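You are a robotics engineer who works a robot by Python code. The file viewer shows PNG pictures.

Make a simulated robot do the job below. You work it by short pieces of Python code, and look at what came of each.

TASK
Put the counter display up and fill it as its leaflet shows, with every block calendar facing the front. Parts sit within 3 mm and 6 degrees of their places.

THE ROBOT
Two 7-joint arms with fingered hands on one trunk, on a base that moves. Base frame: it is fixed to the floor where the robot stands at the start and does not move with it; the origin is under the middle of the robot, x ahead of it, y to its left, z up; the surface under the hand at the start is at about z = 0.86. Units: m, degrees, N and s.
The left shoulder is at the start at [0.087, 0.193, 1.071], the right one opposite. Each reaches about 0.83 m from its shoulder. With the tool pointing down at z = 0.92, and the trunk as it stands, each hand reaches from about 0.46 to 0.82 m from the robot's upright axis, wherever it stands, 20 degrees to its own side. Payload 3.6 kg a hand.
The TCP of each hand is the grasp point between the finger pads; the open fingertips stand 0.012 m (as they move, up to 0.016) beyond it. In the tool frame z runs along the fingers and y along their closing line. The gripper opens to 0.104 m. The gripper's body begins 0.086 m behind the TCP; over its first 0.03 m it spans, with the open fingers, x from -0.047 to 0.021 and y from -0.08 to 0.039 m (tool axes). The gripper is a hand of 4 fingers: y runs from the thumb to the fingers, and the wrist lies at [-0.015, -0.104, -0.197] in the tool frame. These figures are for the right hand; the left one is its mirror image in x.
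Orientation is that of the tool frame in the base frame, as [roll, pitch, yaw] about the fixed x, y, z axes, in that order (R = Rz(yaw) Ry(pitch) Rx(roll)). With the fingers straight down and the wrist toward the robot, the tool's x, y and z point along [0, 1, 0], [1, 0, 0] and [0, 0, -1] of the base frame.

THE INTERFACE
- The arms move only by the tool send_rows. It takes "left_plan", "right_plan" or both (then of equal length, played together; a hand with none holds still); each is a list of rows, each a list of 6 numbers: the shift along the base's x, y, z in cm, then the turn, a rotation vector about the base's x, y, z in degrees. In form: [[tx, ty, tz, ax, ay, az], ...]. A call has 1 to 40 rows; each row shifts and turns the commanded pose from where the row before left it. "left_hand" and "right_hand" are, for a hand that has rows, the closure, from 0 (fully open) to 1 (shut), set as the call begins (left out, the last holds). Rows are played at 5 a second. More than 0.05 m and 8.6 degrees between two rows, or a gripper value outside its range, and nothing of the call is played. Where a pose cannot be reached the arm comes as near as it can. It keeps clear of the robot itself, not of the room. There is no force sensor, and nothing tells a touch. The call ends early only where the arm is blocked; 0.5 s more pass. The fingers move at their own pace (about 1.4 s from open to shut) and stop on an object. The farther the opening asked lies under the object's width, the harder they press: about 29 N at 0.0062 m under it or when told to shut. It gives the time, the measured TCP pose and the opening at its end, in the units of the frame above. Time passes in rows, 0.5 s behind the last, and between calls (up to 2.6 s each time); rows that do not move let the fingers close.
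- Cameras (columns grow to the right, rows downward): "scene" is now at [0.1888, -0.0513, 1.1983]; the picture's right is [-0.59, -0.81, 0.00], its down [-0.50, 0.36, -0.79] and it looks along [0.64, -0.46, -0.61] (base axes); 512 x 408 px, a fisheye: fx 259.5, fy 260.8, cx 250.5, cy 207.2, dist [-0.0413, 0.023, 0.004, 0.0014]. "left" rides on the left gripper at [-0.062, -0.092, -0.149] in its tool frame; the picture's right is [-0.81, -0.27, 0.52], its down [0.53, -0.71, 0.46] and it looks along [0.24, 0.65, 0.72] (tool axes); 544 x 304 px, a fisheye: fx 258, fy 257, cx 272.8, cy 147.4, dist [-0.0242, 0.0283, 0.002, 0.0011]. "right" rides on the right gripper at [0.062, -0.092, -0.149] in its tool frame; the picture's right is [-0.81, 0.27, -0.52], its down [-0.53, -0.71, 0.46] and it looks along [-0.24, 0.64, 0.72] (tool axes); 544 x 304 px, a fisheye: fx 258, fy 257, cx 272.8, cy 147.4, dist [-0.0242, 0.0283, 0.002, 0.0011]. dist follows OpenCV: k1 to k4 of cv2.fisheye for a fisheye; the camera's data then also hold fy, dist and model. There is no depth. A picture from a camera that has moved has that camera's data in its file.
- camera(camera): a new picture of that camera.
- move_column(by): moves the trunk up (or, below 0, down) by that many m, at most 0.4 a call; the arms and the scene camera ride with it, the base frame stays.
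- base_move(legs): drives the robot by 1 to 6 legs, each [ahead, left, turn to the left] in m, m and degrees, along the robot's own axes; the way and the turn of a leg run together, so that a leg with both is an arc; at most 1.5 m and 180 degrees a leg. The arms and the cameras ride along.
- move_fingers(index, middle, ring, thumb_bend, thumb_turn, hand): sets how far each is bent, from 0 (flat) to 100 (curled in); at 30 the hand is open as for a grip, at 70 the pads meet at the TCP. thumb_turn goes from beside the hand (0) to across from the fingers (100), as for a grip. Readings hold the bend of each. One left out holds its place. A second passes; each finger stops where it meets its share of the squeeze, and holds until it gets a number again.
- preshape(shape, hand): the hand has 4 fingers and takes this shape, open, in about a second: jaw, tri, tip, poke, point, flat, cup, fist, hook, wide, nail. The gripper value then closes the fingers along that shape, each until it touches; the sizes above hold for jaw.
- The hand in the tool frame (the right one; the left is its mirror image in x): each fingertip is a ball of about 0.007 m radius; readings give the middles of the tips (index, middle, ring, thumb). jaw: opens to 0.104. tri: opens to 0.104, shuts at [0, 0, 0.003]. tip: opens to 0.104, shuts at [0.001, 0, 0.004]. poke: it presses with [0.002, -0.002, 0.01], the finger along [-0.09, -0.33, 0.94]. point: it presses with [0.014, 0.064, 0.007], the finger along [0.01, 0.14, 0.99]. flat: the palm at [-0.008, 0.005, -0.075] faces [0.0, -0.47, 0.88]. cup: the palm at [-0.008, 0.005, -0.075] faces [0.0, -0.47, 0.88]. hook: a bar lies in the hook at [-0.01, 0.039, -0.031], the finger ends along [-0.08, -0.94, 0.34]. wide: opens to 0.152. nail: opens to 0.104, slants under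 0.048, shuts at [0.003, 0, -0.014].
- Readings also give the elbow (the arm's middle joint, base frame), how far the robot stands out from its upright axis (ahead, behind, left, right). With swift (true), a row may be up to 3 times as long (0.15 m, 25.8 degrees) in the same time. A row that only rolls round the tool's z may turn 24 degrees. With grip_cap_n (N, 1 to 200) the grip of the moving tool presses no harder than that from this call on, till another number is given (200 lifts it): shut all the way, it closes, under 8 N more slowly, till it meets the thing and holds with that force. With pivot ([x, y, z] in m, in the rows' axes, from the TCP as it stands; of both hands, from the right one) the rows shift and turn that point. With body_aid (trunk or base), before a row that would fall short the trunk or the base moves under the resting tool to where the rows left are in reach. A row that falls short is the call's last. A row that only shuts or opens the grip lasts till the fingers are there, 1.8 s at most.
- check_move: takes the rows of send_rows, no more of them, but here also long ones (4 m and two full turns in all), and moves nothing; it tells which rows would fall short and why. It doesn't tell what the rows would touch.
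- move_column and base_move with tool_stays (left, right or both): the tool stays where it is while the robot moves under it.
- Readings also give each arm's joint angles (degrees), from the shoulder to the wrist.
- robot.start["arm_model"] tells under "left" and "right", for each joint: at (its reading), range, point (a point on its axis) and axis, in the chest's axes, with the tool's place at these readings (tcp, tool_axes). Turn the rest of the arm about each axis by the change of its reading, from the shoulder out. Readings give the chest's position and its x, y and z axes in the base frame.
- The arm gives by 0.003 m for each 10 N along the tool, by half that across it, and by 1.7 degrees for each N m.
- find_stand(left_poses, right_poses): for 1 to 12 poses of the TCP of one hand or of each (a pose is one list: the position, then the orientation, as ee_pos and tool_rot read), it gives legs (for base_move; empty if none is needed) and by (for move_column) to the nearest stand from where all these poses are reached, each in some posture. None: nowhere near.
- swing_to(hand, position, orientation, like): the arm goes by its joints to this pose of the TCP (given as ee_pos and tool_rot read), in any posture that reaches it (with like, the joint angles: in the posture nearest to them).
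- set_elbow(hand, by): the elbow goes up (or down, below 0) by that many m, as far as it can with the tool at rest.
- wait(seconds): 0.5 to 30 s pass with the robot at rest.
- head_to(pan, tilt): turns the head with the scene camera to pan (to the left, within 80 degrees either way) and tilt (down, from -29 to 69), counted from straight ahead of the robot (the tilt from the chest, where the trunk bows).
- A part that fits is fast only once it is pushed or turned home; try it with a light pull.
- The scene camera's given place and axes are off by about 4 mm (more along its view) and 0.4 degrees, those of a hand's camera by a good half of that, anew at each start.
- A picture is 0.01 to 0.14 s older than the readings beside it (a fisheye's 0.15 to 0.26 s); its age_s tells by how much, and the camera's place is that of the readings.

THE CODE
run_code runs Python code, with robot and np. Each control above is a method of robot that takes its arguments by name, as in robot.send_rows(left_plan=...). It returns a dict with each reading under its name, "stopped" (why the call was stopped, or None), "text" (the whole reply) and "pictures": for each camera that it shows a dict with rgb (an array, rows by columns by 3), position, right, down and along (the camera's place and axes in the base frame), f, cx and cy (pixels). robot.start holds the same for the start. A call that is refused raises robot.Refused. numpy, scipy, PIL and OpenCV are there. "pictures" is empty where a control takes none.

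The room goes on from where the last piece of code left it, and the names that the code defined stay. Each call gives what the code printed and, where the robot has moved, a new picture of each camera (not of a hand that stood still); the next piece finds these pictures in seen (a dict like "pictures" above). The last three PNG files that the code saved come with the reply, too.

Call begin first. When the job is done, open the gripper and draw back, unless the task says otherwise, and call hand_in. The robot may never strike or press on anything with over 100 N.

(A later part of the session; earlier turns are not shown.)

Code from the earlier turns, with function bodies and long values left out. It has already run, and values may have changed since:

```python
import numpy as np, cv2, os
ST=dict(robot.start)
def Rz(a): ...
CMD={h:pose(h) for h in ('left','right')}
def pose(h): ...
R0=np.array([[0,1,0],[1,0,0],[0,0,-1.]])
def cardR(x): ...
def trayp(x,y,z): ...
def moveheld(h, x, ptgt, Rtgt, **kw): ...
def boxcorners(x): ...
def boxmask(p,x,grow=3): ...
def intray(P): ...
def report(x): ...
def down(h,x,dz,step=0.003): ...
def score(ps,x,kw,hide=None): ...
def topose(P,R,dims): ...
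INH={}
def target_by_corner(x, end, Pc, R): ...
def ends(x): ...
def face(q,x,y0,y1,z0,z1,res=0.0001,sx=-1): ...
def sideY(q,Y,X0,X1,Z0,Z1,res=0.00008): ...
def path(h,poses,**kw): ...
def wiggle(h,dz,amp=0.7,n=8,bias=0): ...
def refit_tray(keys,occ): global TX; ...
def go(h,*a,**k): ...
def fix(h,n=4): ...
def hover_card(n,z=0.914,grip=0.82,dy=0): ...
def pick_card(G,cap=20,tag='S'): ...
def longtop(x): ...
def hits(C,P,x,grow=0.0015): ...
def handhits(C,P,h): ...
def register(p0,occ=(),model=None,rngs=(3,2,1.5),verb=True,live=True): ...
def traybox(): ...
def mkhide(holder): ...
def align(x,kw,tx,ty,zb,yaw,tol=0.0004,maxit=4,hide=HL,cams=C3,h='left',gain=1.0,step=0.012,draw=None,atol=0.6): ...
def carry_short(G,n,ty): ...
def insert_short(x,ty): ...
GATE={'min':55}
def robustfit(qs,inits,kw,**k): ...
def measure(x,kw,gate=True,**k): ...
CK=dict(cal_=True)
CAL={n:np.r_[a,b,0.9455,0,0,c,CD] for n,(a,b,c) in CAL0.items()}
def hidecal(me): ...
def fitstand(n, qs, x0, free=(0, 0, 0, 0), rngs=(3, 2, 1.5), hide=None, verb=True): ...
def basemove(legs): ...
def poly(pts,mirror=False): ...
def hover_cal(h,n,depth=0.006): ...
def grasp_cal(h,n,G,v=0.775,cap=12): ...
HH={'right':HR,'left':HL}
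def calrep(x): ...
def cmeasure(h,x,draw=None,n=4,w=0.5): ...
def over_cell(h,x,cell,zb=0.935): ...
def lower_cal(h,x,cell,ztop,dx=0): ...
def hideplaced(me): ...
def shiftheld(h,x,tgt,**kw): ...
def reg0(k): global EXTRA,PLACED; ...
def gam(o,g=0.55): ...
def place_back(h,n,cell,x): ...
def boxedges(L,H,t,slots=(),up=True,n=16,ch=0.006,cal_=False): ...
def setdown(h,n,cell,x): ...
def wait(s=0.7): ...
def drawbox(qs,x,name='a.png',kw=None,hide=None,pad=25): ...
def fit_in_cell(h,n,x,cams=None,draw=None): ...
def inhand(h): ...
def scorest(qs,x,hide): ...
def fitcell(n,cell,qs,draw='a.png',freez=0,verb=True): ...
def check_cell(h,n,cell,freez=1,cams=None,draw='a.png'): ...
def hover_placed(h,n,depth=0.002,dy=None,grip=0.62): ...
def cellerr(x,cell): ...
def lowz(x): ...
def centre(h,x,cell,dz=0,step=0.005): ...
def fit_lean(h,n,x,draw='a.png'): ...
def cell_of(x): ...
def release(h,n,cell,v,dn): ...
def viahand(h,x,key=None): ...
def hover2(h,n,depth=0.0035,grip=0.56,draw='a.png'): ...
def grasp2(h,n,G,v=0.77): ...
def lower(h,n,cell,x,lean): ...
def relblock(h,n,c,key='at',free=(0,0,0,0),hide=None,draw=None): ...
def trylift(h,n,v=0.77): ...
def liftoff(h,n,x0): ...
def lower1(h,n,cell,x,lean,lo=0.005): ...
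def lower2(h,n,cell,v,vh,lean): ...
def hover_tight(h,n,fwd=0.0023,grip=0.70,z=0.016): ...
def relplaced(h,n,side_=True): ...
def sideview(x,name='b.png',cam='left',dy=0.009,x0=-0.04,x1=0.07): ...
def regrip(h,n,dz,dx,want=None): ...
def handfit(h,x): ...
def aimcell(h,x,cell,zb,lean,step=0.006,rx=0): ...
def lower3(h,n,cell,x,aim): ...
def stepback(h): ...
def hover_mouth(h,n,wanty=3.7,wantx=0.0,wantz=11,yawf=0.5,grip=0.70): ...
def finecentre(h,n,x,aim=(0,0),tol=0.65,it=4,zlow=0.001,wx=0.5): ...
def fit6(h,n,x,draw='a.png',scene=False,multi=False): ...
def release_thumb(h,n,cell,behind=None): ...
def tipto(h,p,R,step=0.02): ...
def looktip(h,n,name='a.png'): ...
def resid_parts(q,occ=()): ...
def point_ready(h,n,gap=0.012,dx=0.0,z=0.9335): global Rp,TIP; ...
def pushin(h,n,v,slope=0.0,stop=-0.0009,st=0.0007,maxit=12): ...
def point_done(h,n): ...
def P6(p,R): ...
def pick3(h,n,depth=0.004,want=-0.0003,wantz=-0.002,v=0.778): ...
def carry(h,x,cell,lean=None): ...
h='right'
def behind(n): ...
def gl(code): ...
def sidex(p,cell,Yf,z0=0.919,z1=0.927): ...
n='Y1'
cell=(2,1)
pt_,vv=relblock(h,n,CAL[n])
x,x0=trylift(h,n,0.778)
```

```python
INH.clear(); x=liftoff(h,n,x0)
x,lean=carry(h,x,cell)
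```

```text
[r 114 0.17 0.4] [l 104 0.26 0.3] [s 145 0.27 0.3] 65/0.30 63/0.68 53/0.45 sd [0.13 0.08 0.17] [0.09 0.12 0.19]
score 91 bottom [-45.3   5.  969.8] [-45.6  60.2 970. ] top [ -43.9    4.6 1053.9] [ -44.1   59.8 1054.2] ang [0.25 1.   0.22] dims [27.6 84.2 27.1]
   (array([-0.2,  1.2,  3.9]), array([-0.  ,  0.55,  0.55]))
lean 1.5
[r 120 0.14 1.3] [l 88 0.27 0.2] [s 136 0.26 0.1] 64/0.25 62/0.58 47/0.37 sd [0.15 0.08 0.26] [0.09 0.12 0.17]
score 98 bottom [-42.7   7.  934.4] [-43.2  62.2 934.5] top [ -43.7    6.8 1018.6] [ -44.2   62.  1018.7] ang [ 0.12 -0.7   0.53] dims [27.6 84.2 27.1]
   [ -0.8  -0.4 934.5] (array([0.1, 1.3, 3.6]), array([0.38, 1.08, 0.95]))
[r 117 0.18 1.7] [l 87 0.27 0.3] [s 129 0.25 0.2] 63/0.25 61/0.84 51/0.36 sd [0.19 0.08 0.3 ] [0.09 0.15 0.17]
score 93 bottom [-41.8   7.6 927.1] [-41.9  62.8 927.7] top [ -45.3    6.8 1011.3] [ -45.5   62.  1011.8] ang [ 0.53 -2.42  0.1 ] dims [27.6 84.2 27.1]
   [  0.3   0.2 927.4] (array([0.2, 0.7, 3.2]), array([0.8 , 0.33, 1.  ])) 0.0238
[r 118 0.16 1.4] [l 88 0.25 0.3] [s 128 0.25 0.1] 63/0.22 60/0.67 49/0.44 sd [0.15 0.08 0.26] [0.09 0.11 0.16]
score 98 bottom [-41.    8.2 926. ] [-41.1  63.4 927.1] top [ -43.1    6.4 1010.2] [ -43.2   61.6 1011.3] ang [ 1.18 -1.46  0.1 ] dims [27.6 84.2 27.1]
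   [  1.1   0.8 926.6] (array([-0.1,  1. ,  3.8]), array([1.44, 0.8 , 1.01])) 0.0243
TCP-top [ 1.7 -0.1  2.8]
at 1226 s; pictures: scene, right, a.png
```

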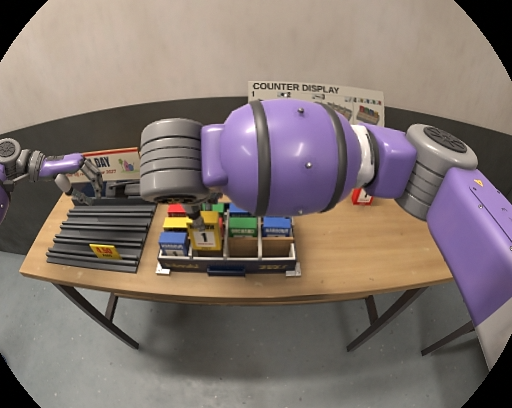

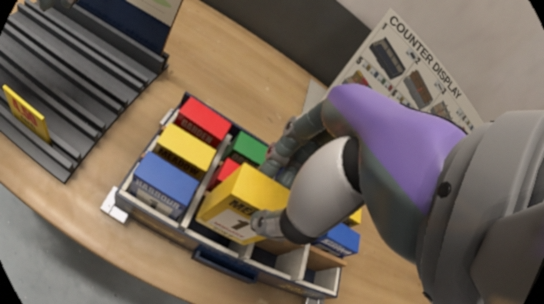

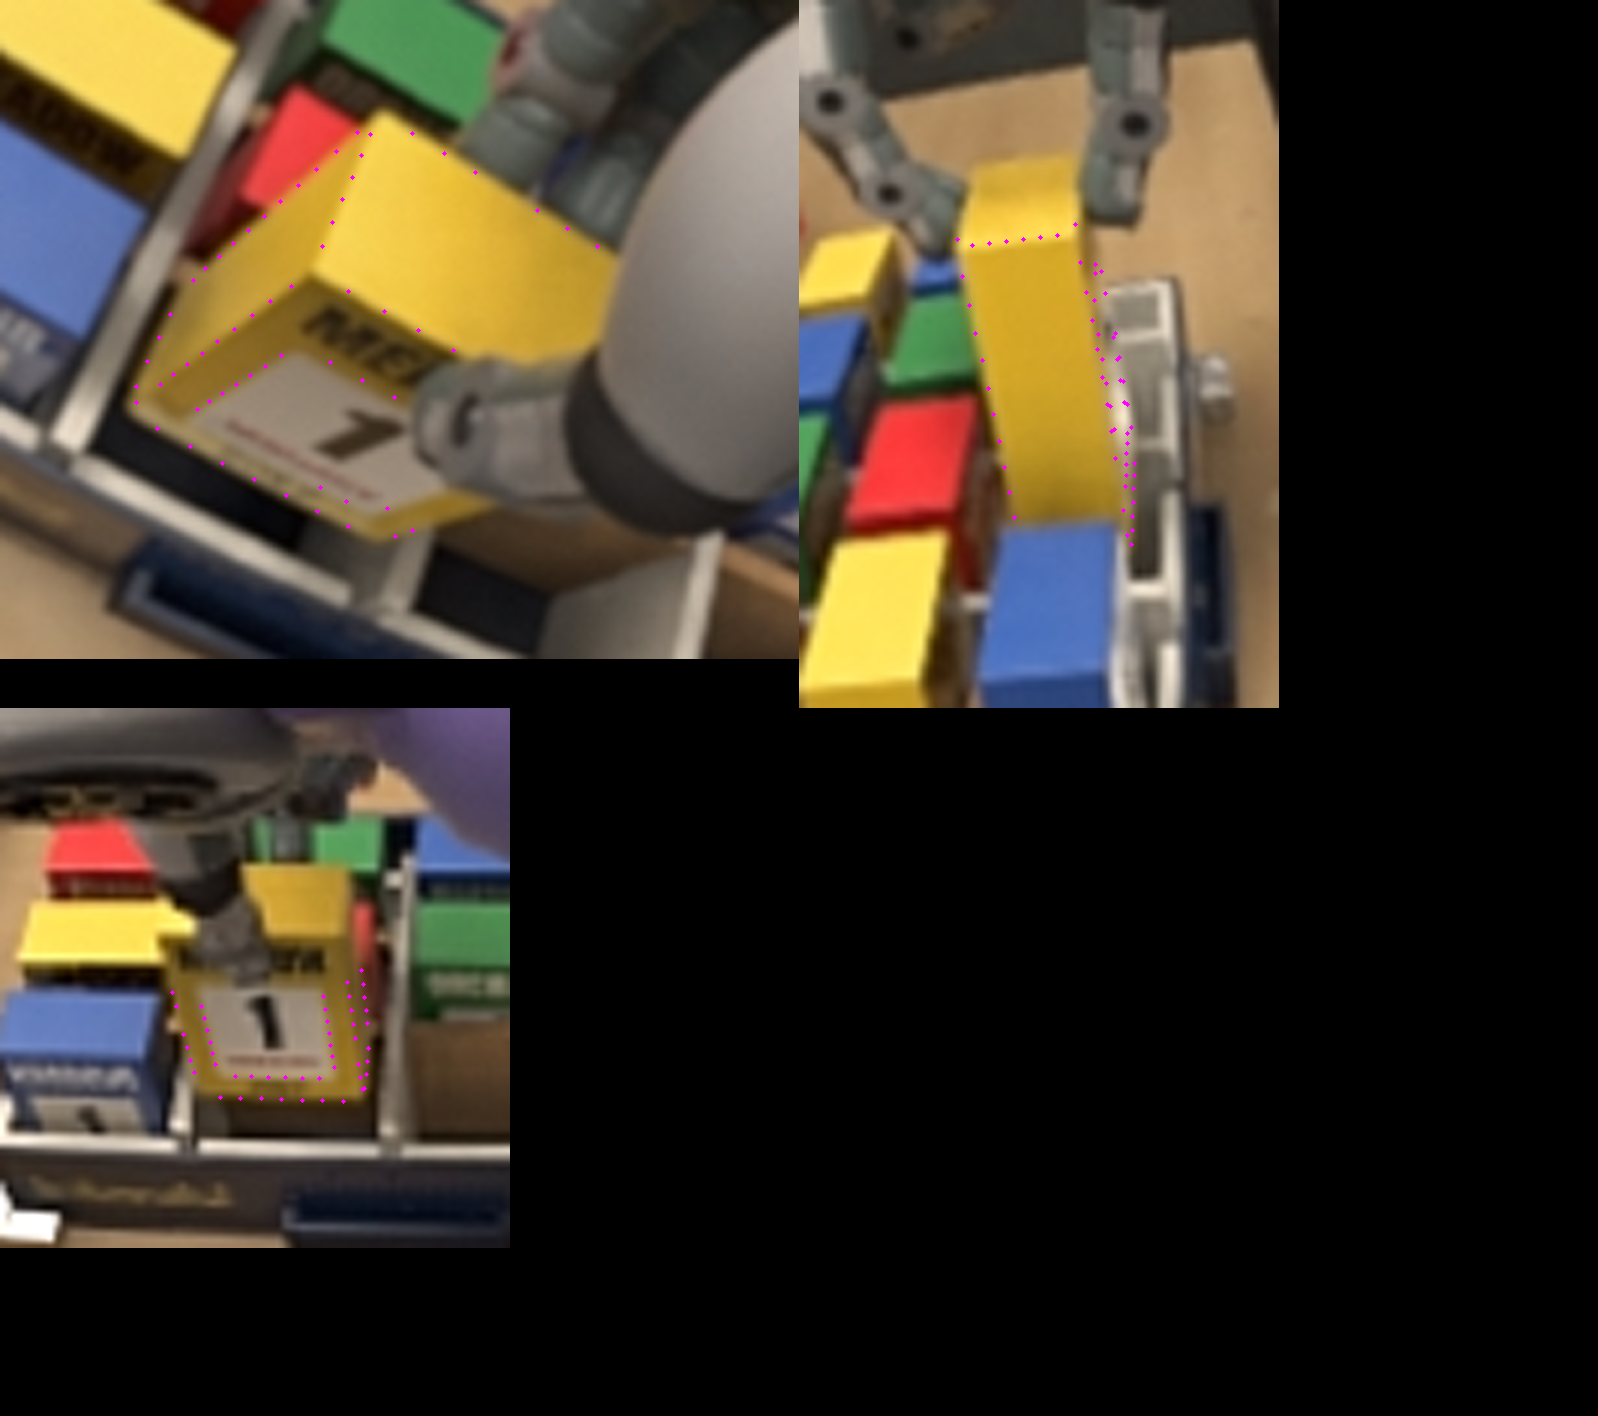

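```python
v,vh=lower1(h,n,cell,x,2.0); print(ST[h+'_gripper_width'])
```

```text
fixed-tilt foot [  0.5  -2.  868.5] low 4.5 | free [  1.1  -3.  868.8] [ 0.4 -1.9] vs [ 1.2 -1.5] yaw 0.6 w 0.0242 sc 32
  via hand: foot [  0.5  -1.8 869.3] low 5.3 [ 1.2 -1.5] yaw 0.1 | TCP z err -0.7
0.0242
at 1230 s; pictures: scene, right, a.png
```

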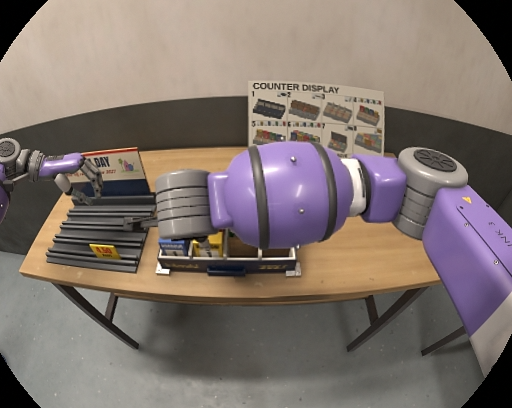

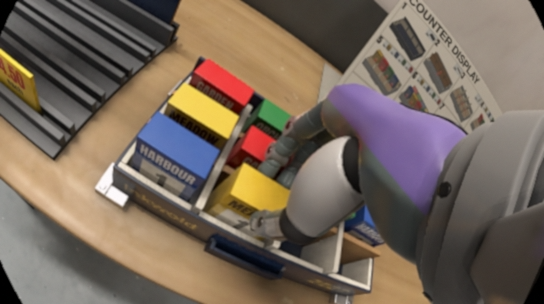

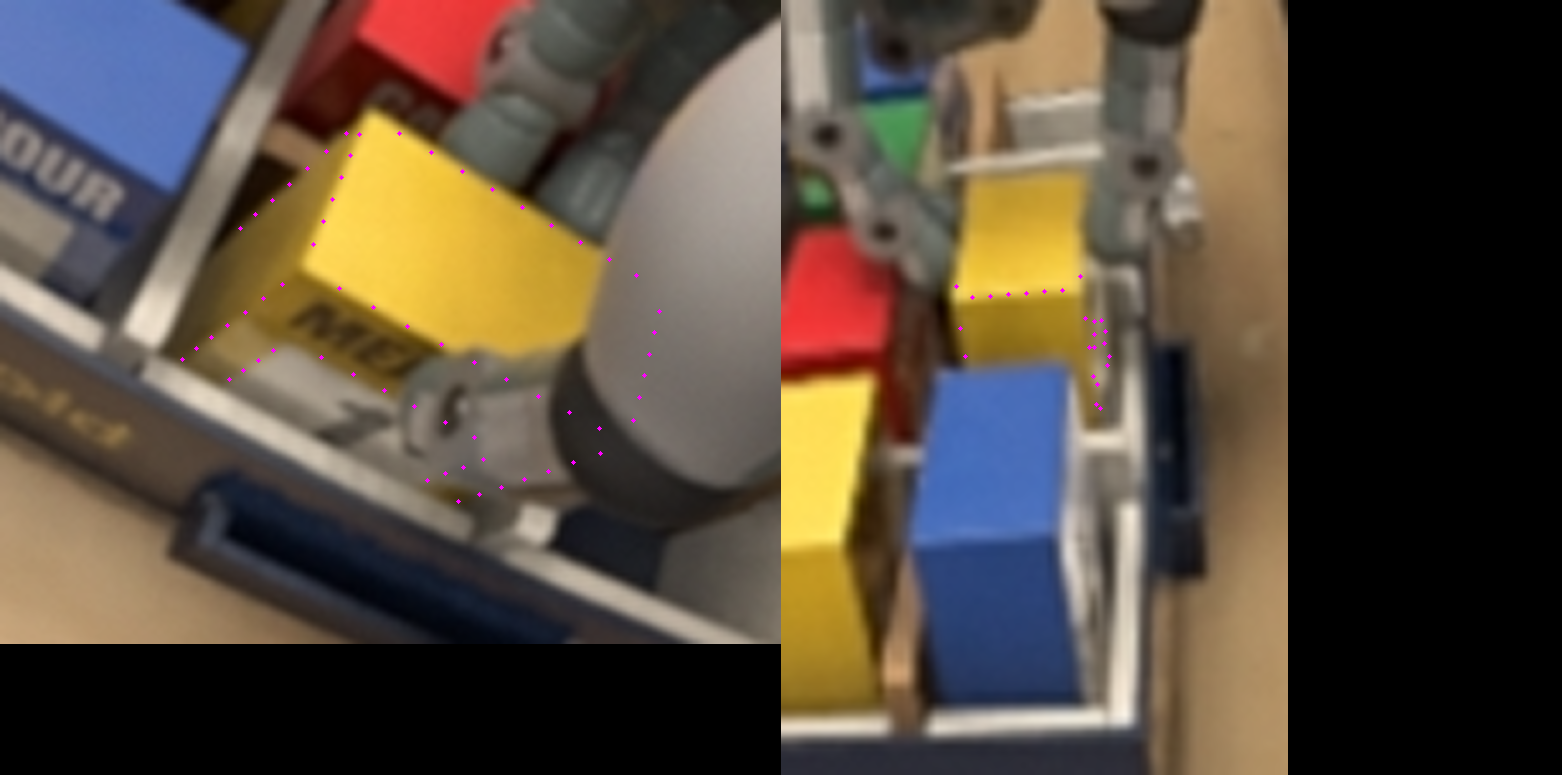

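```python
x,lo=lower2(h,n,cell,v,vh,2.0); print(lo)
assert lo<0.003 and np.abs(cellerr(x,cell)[:2]).max()<2.2
go(h,CMD[h][0]+[0,0,-max(lo,0)-0.0005],step=0.001,quiet=True)
v=release_thumb(h,n,cell)
```

```text
fixed-tilt foot [  0.2  -0.3 865.4] low 1.4 | free [ -0.4  -1.6 865.8] [ 0.2 -1.1] vs [ 1.2 -1.5] yaw 0.8 w 0.0226 sc 24
  via hand: foot [  0.8  -0.1 866.2] low 2.3 [ 1.2 -1.6] yaw 0.1 | TCP z err 0.1
0.001843718972718289
Y1 in (2, 1) off mm [-0.4 -2.8  0.4] yaw 0.3 score 62
R2 in (1, 1) off mm [ 0.4  1.1 -0.4] yaw -1.2 score 47
at 1238 s; pictures: scene, right, a.png
```

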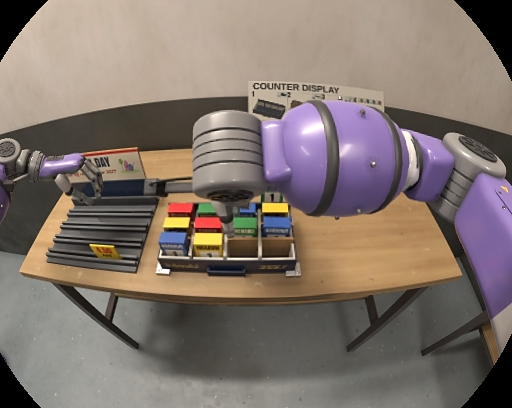

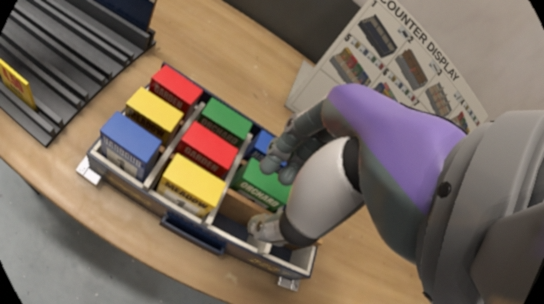

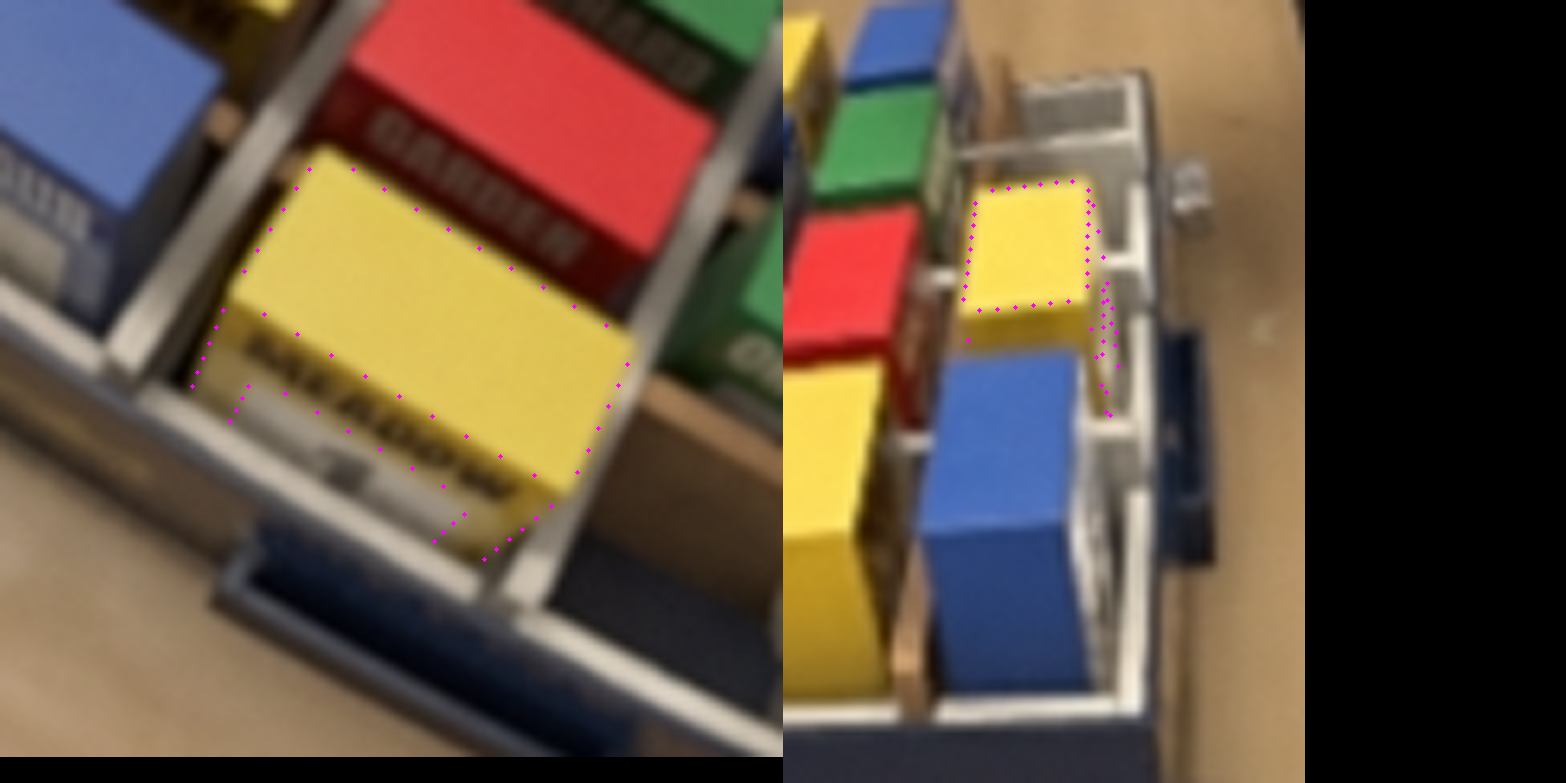

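```python
v=point_ready(h,n)
```

```text
fix right [-1.7  0.  -0.2] [-0.    0.2   0.13]
tip [-42.7  -8.3 933.8] cmd [-42.3  -8.4 933.5]
Y1 in (2, 1) off mm [-0.2 -2.7  0. ] yaw 0.8 score 66
at 1247 s; pictures: scene, right, a.png
```

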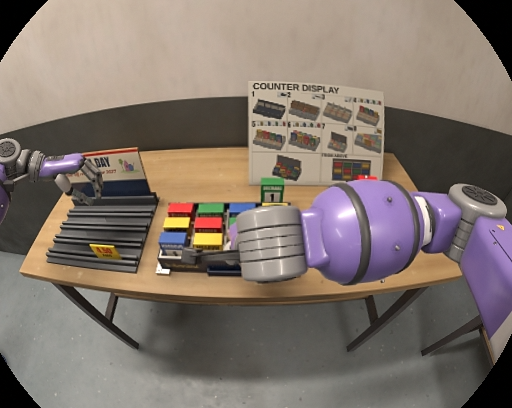

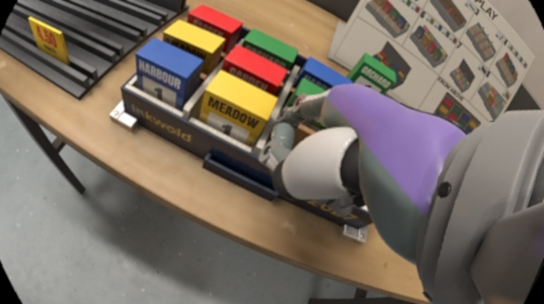

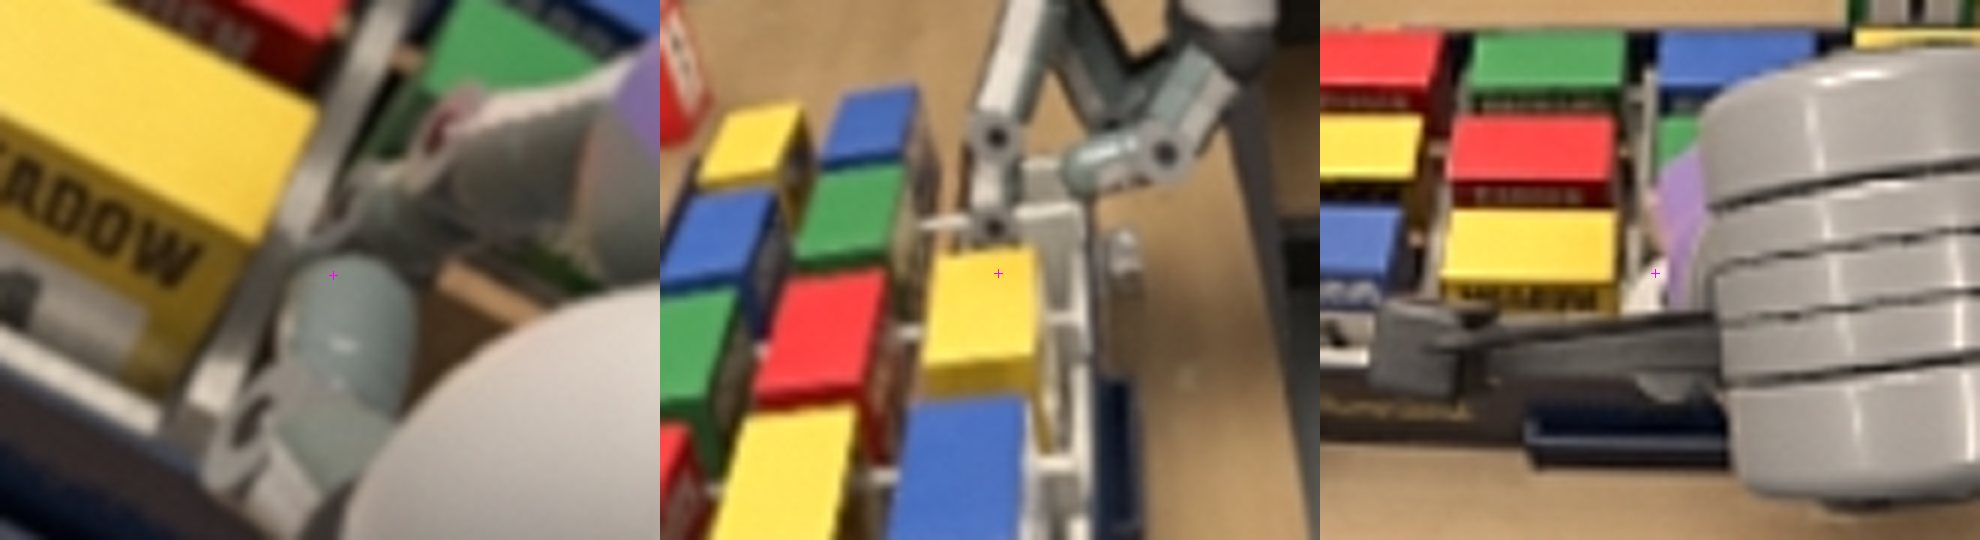

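```python
v=pushin(h,n,v,0.1,-0.0007)
v=point_done(h,n)
```

```text
tip [-42.5  -6.3 933.6] cmd [-42.2  -5.4 933.5]
Y1 in (2, 1) off mm [-0.1 -2.7  0. ] yaw 0.9 score 64
tip [-42.9  -5.2 932.4] cmd [-42.2  -4.4 933.5]
Y1 in (2, 1) off mm [-0.1 -2.8  0. ] yaw 0.7 score 63
tip [-43.   -4.5 933.7] cmd [-42.2  -3.4 933.5]
Y1 in (2, 1) off mm [-0.3 -2.8  0. ] yaw 0.6 score 60
tip [-42.8  -3.1 933.6] cmd [-42.2  -2.4 933.5]
Y1 in (2, 1) off mm [-0.2 -2.9  0. ] yaw 0.7 score 59
tip [-42.3  -2.  933. ] cmd [-42.2  -1.4 933.5]
Y1 in (2, 1) off mm [ 0.  -0.9  0. ] yaw 1.2 score 64
tip [-43.5   0.2 933.8] cmd [-42.1  -0.7 933.5]
Y1 in (2, 1) off mm [ 0.1 -0.6  0. ] yaw 1.2 score 63
tip [-41.7  -3.3 933.7] cmd [-42.2  -4.7 933.5]
Y1 in (2, 1) off mm [-0.   0.4  0. ] yaw 1.1 score 66
Y1 in (2, 1) off mm [-0.1  0.4  0.3] yaw 0.9 score 67
at 1259 s; pictures: scene, right, a.png
```

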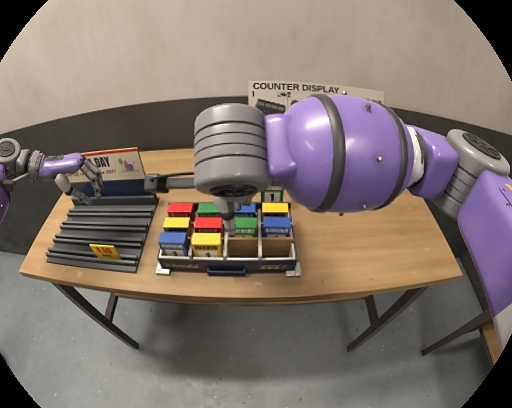

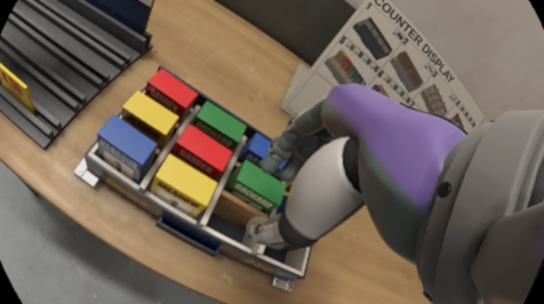

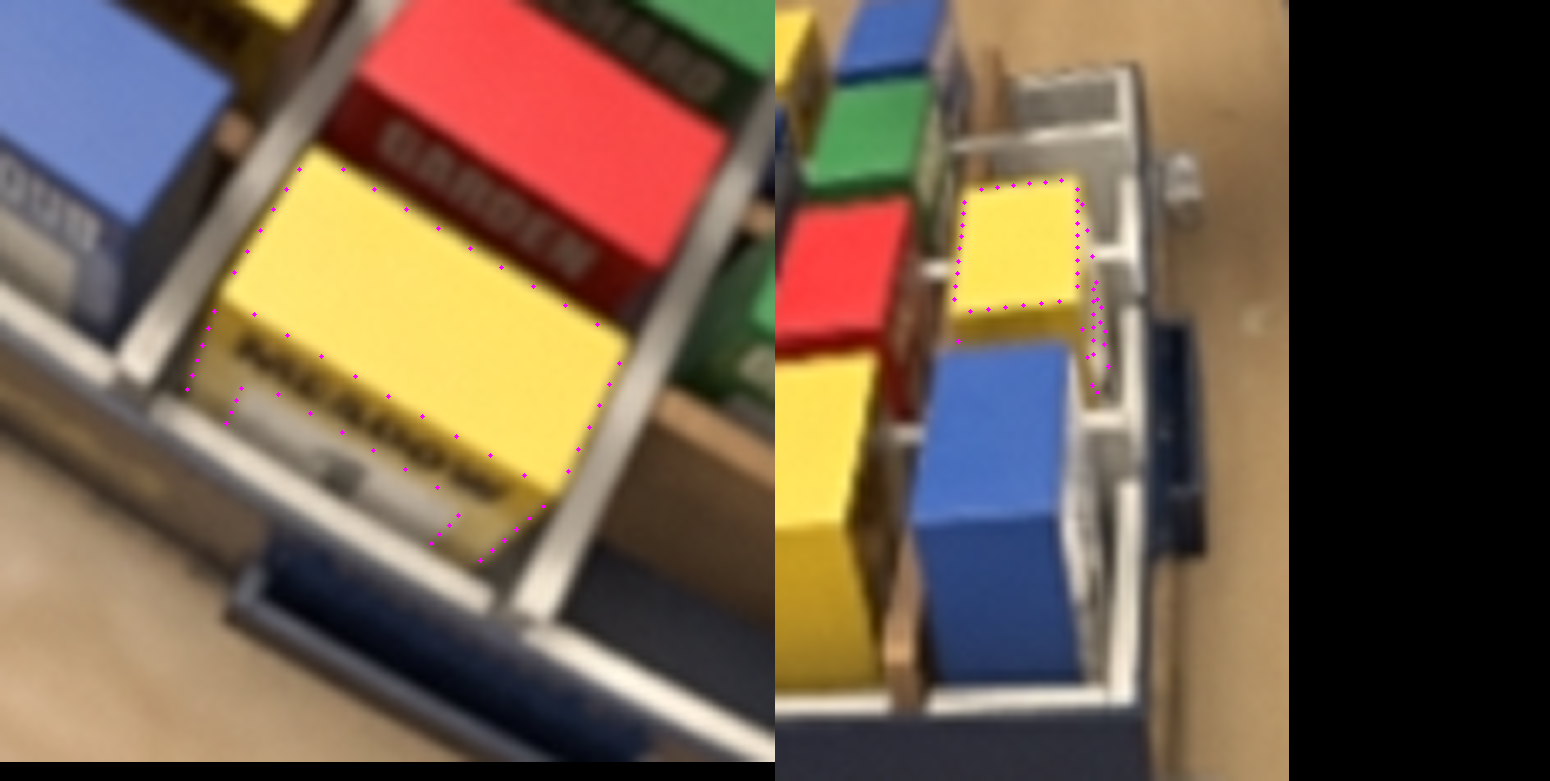

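```python
n='R3'; cell=(2,2)
go(h,np.r_[CMD[h][0][:2],1.06],quiet=True)
go(h,np.r_[CAL[n][:2],1.06],Rz(CAL[n][5])@R0,quiet=True)
x,x0=pick3(h,n,wantz=-0.0012)
```

```text
R3 69 res 0.46 [ 610.3 -230.9  943. ] yaw -1.9 [27.6 84.2 27.1]
rel [-2.4  2.6 33.3] shift [ 0.5 -2.8  0. ] z err 1.2 dyaw 0.2
at height [ 0.6  1.2 -3.4]
at height [-0.6  1.6 -1.5]
58/0.31 sd [0.5  0.25 0.87] [0.15 0.19 0.23]
score 37 tilt [-0.   0.6  0.2] inhand (array([-0.1, -0.3, -4.9]), array([0.02, 0.56, 0.16])) 0.0244
[[0.0088, 0.0175, 0.0041], [-0.0087, 0.018, 0.0037], [-0.0243, -0.0041, -0.0647], [0.0007, -0.0216, 0.0031]] [61.0, 62.0, 100.0, 60.0, 100.0]
at 1275 s; pictures: scene, right, a.png
```

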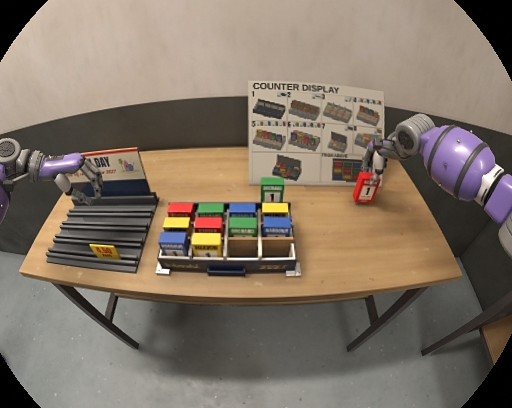

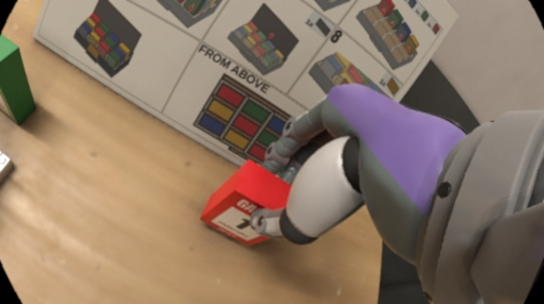

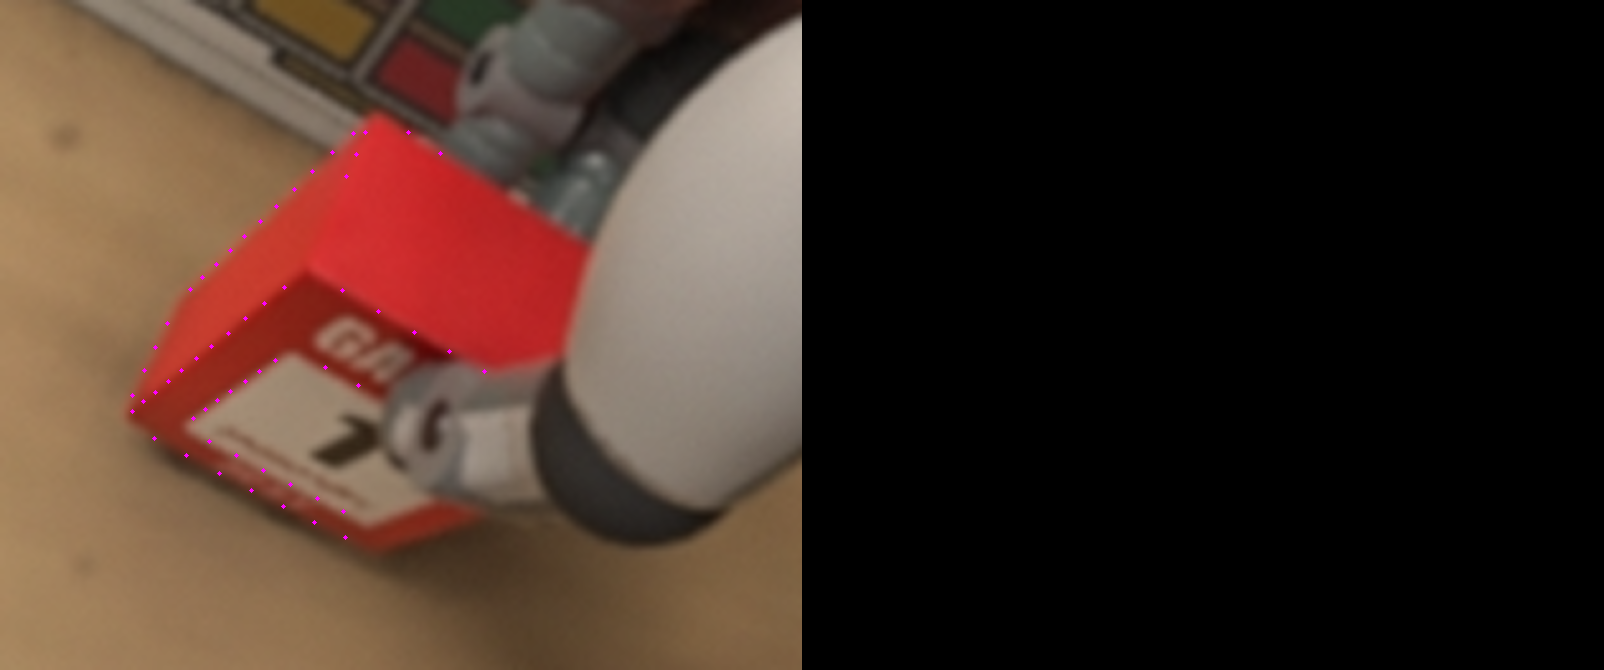

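```python
go(h,CMD[h][0]+[0,0,-0.0115],step=0.003,quiet=True); go(h,grip=0.62,extra=3,quiet=True); INH.clear()
go(h,CMD[h][0]+[0,0,0.0013],step=0.001,quiet=True)
pt_,vv=relblock(h,n,CAL[n]); print(np.round(pt_*1000,1),vv)
CAL[n]=vv.copy()
x,x0=trylift(h,n,0.778); print(ST[h+'_fingertips'])
```

```text
[-0.2 -0.3 -0.9] [ 0.6086 -0.2316  0.943   0.      0.     -0.9905  0.0276  0.0842  0.0271]
59/0.25 sd [0.45 0.22 0.76] [0.13 0.16 0.2 ]
score 40 tilt [0.5 0.3 0. ] inhand (array([-0. , -0.5, -3.5]), array([0.45, 0.27, 1.  ])) 0.0232
[[0.0091, 0.0188, 0.0033], [-0.0087, 0.0182, 0.0039], [-0.0245, -0.0052, -0.0641], [-0.001, -0.0211, 0.0036]]
at 1283 s; pictures: scene, a.png
```

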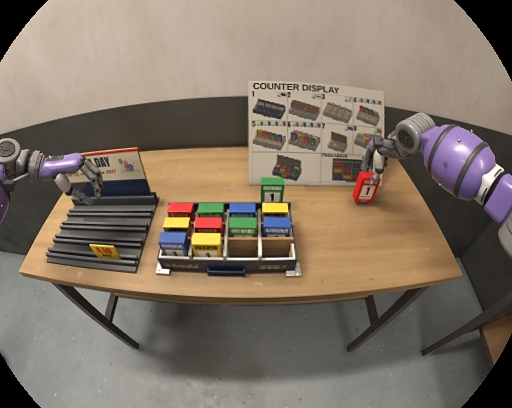

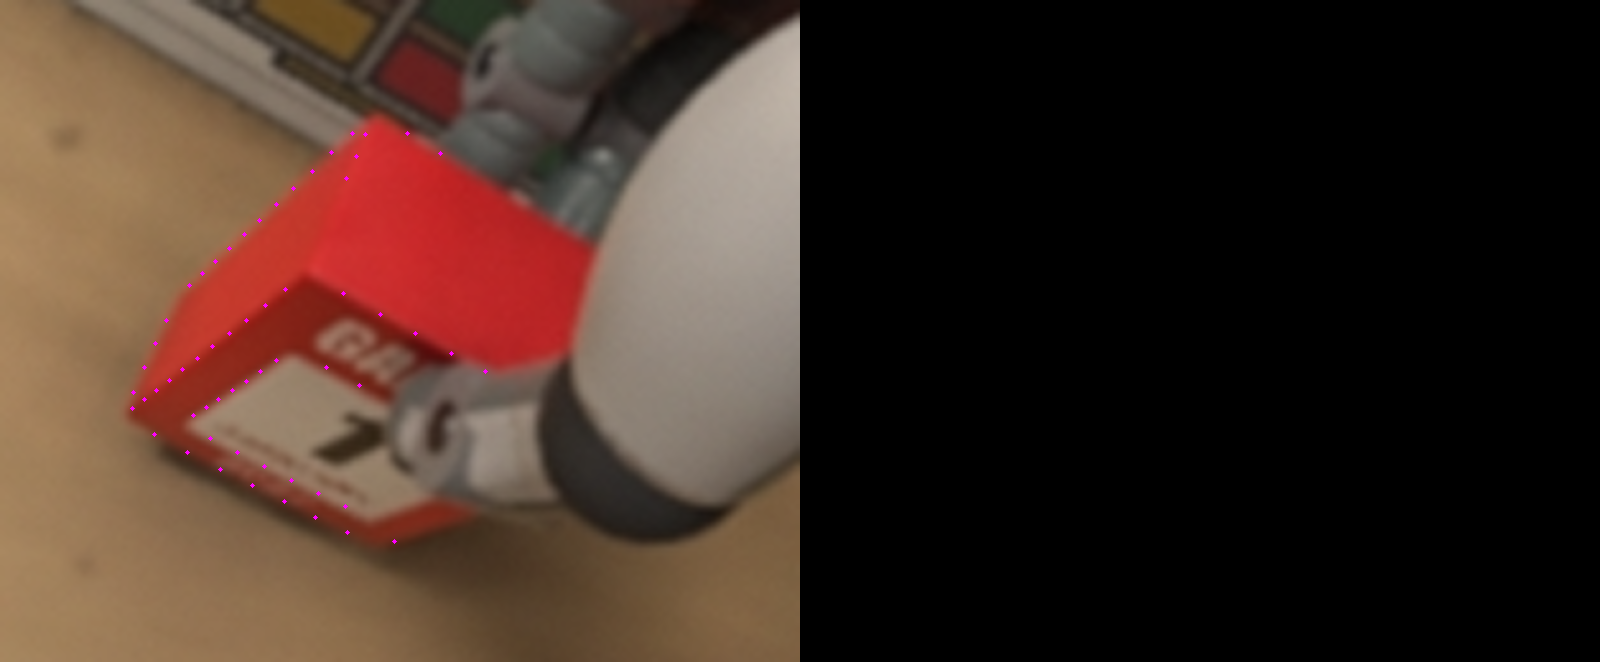

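```python
INH.clear(); x=liftoff(h,n,x0)
x,lean=carry(h,x,cell)
```

```text
[r 105 0.20 1.2] [l 108 0.24 0.2] [s 114 0.25 0.4] 62/0.34 66/0.70 29/0.46 sd [0.14 0.09 0.2 ] [0.11 0.11 0.21]
score 79 bottom [-43.3 -67.1 971.6] [-42.6 -12.  970.3] top [ -40.   -65.2 1055.7] [ -39.3  -10.1 1054.4] ang [-1.33  2.21 -0.8 ] dims [27.6 84.2 27.1]
   (array([-0.2,  1.4,  0.2]), array([-1.2 ,  1.88,  0.39]))
lean 3.0
[r 101 0.16 0.8] [l 89 0.27 0.3] [s 100 0.26 0.3] 60/0.42 55/0.50 31/0.31 sd [0.19 0.12 0.27] [0.12 0.14 0.25]
score 78 bottom [-42.7 -63.7 934.4] [-42.2  -8.5 934. ] top [ -46.8  -63.  1018.5] [ -46.3   -7.8 1018.1] ang [-0.42 -2.79 -0.53] dims [27.6 84.2 27.1]
   [ -0.3  -1.1 934.2] (array([-0.3,  1.5,  0.3]), array([-1.78,  2.23, -0.02]))
[r 101 0.19 0.8] [l 90 0.28 0.3] [s 100 0.23 0.6] 60/0.32 56/0.63 32/0.32 sd [0.16 0.12 0.2 ] [0.12 0.12 0.25]
score 77 bottom [-42.1 -63.4 927.1] [-42.3  -8.2 926.7] top [ -46.2  -62.7 1011.2] [ -46.4   -7.5 1010.8] ang [-0.45 -2.75  0.22] dims [27.6 84.2 27.1]
   [ -0.1  -0.8 926.9] (array([-0.2,  1.6,  0.5]), array([-1.8 ,  2.29,  0.21])) 0.0245
TCP-top [ 0.  -1.1 -0.9]
at 1295 s; pictures: scene, right, a.png
```

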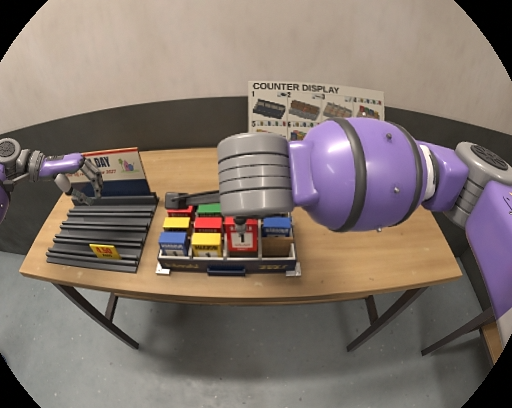

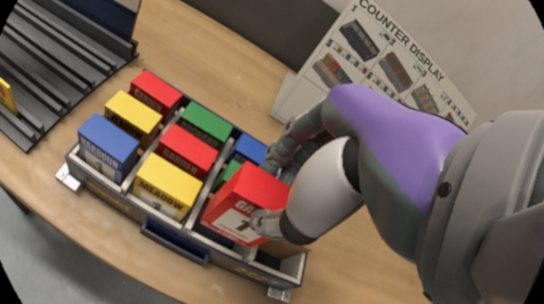

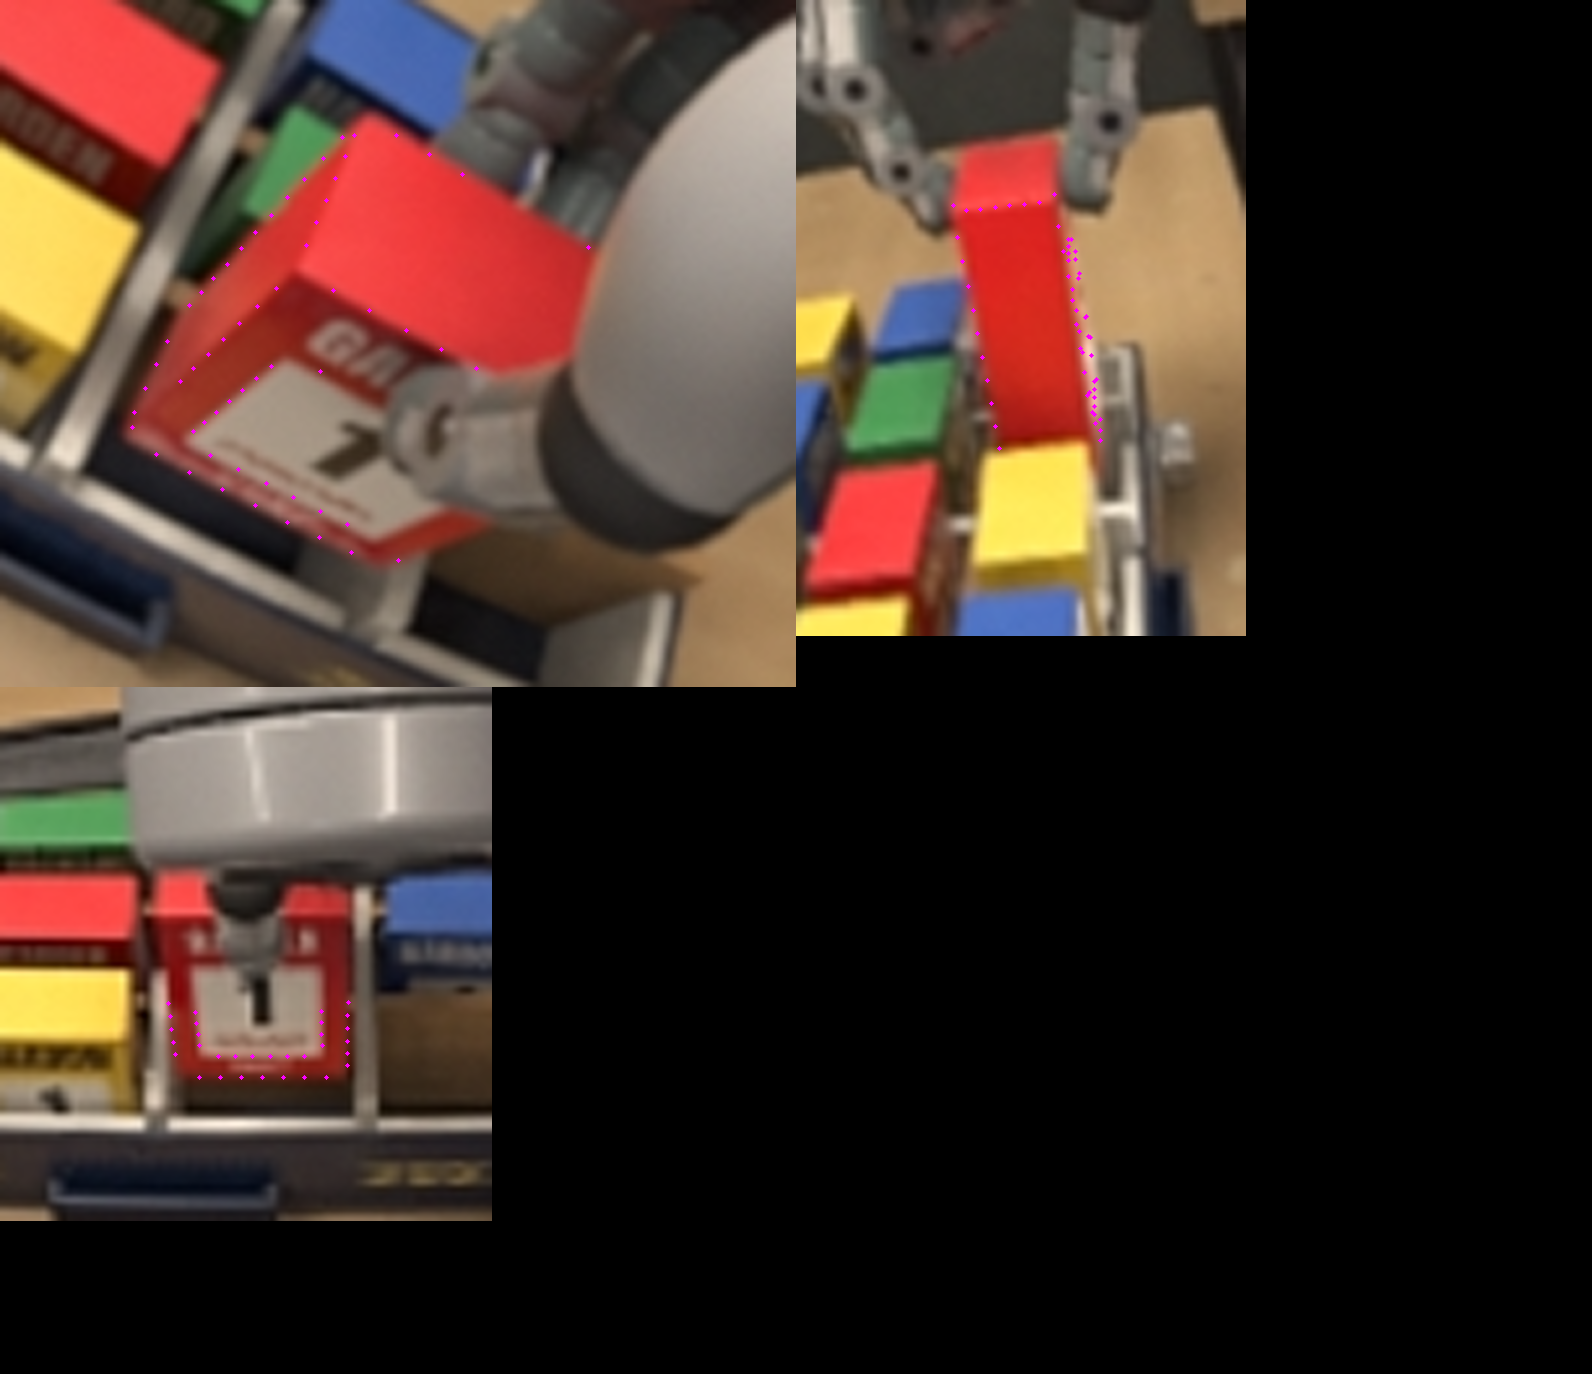

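```python
v,vh=lower1(h,n,cell,x,2.5); print(ST[h+'_gripper_width'])
```

```text
fixed-tilt foot [  0.   -0.8 868.8] low 4.9 | free [  1.   -1.4 869. ] [-0.9 -3.6] vs [-0.5 -2.8] yaw 0.4 w 0.0232 sc 32
  via hand: foot [  1.   -1.  868.9] low 5.0 [-0.5 -2.8] yaw 0.2 | TCP z err -1.3
0.0232
at 1299 s; pictures: scene, right, a.png
```

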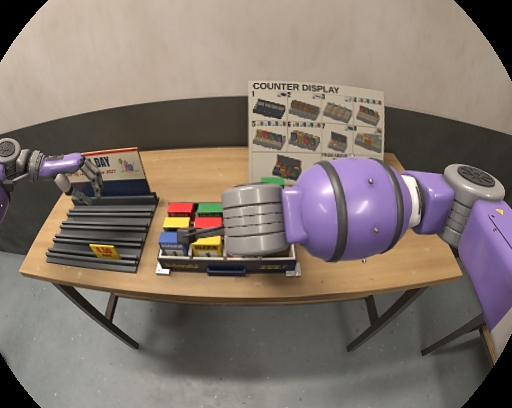

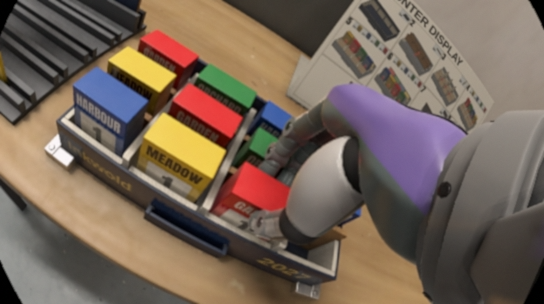

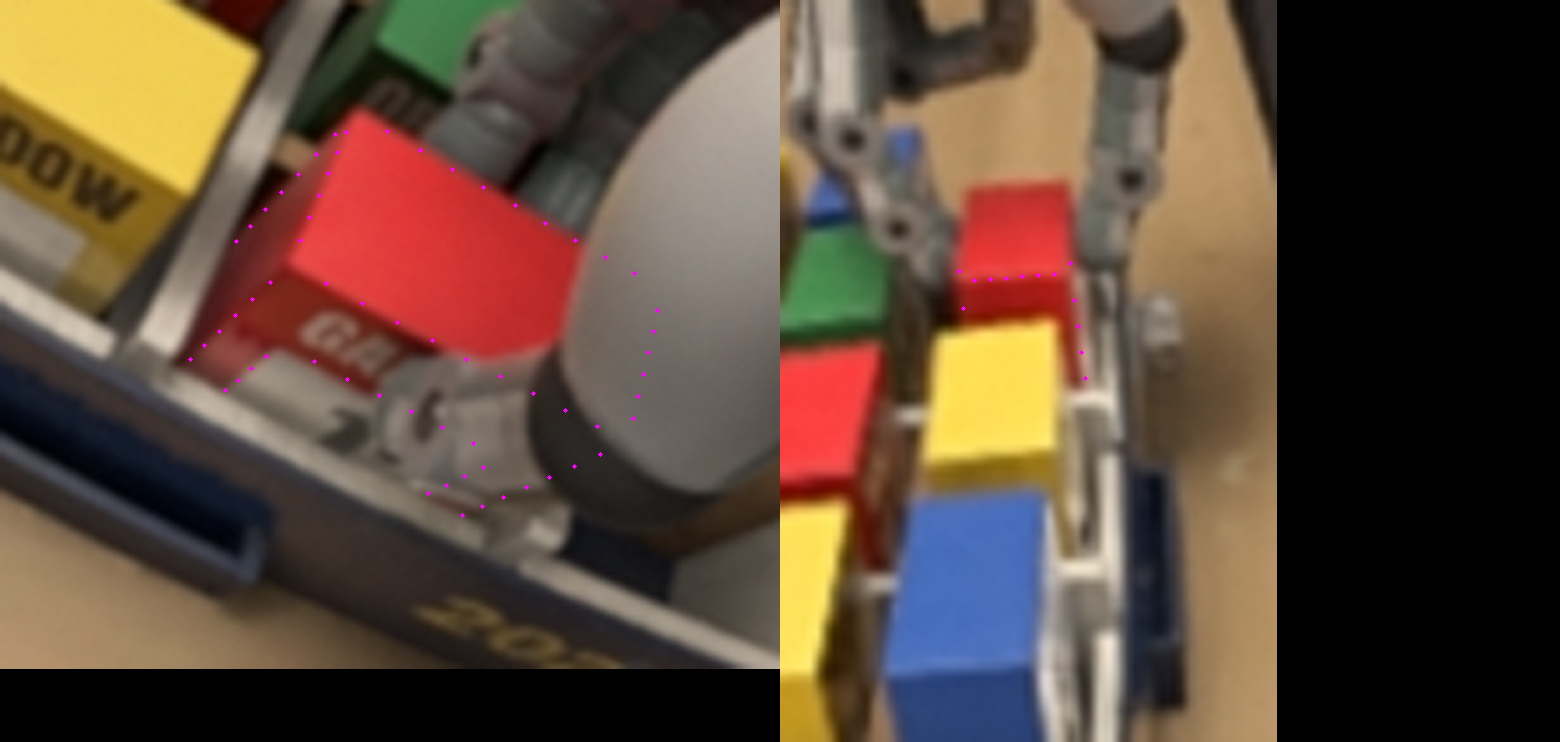

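```python
x,lo=lower2(h,n,cell,v,vh,2.0); print(lo)
assert lo<0.003 and np.abs(cellerr(x,cell)[:2]).max()<2.2
go(h,CMD[h][0]+[0,0,-max(lo,0)-0.0005],step=0.001,quiet=True)
v=release_thumb(h,n,cell)
```

```text
fixed-tilt foot [ -0.3  -1.3 864.2] low 0.3 | free [  2.3  -2.8 864.8] [-1.6 -4.6] vs [-0.5 -2.8] yaw 0.6 w 0.0239 sc 22
  via hand: foot [  1.   -1.2 865.4] low 1.4 [-0.6 -2.9] yaw 0.1 | TCP z err -1.0
0.0008592086844076974
R3 in (2, 2) off mm [-0.9 -1.2  0.6] yaw -0.3 score 45
G3 in (1, 2) off mm [ 0.6 -0.9  0.1] yaw -0.1 score 54
at 1307 s; pictures: scene, right, a.png
```

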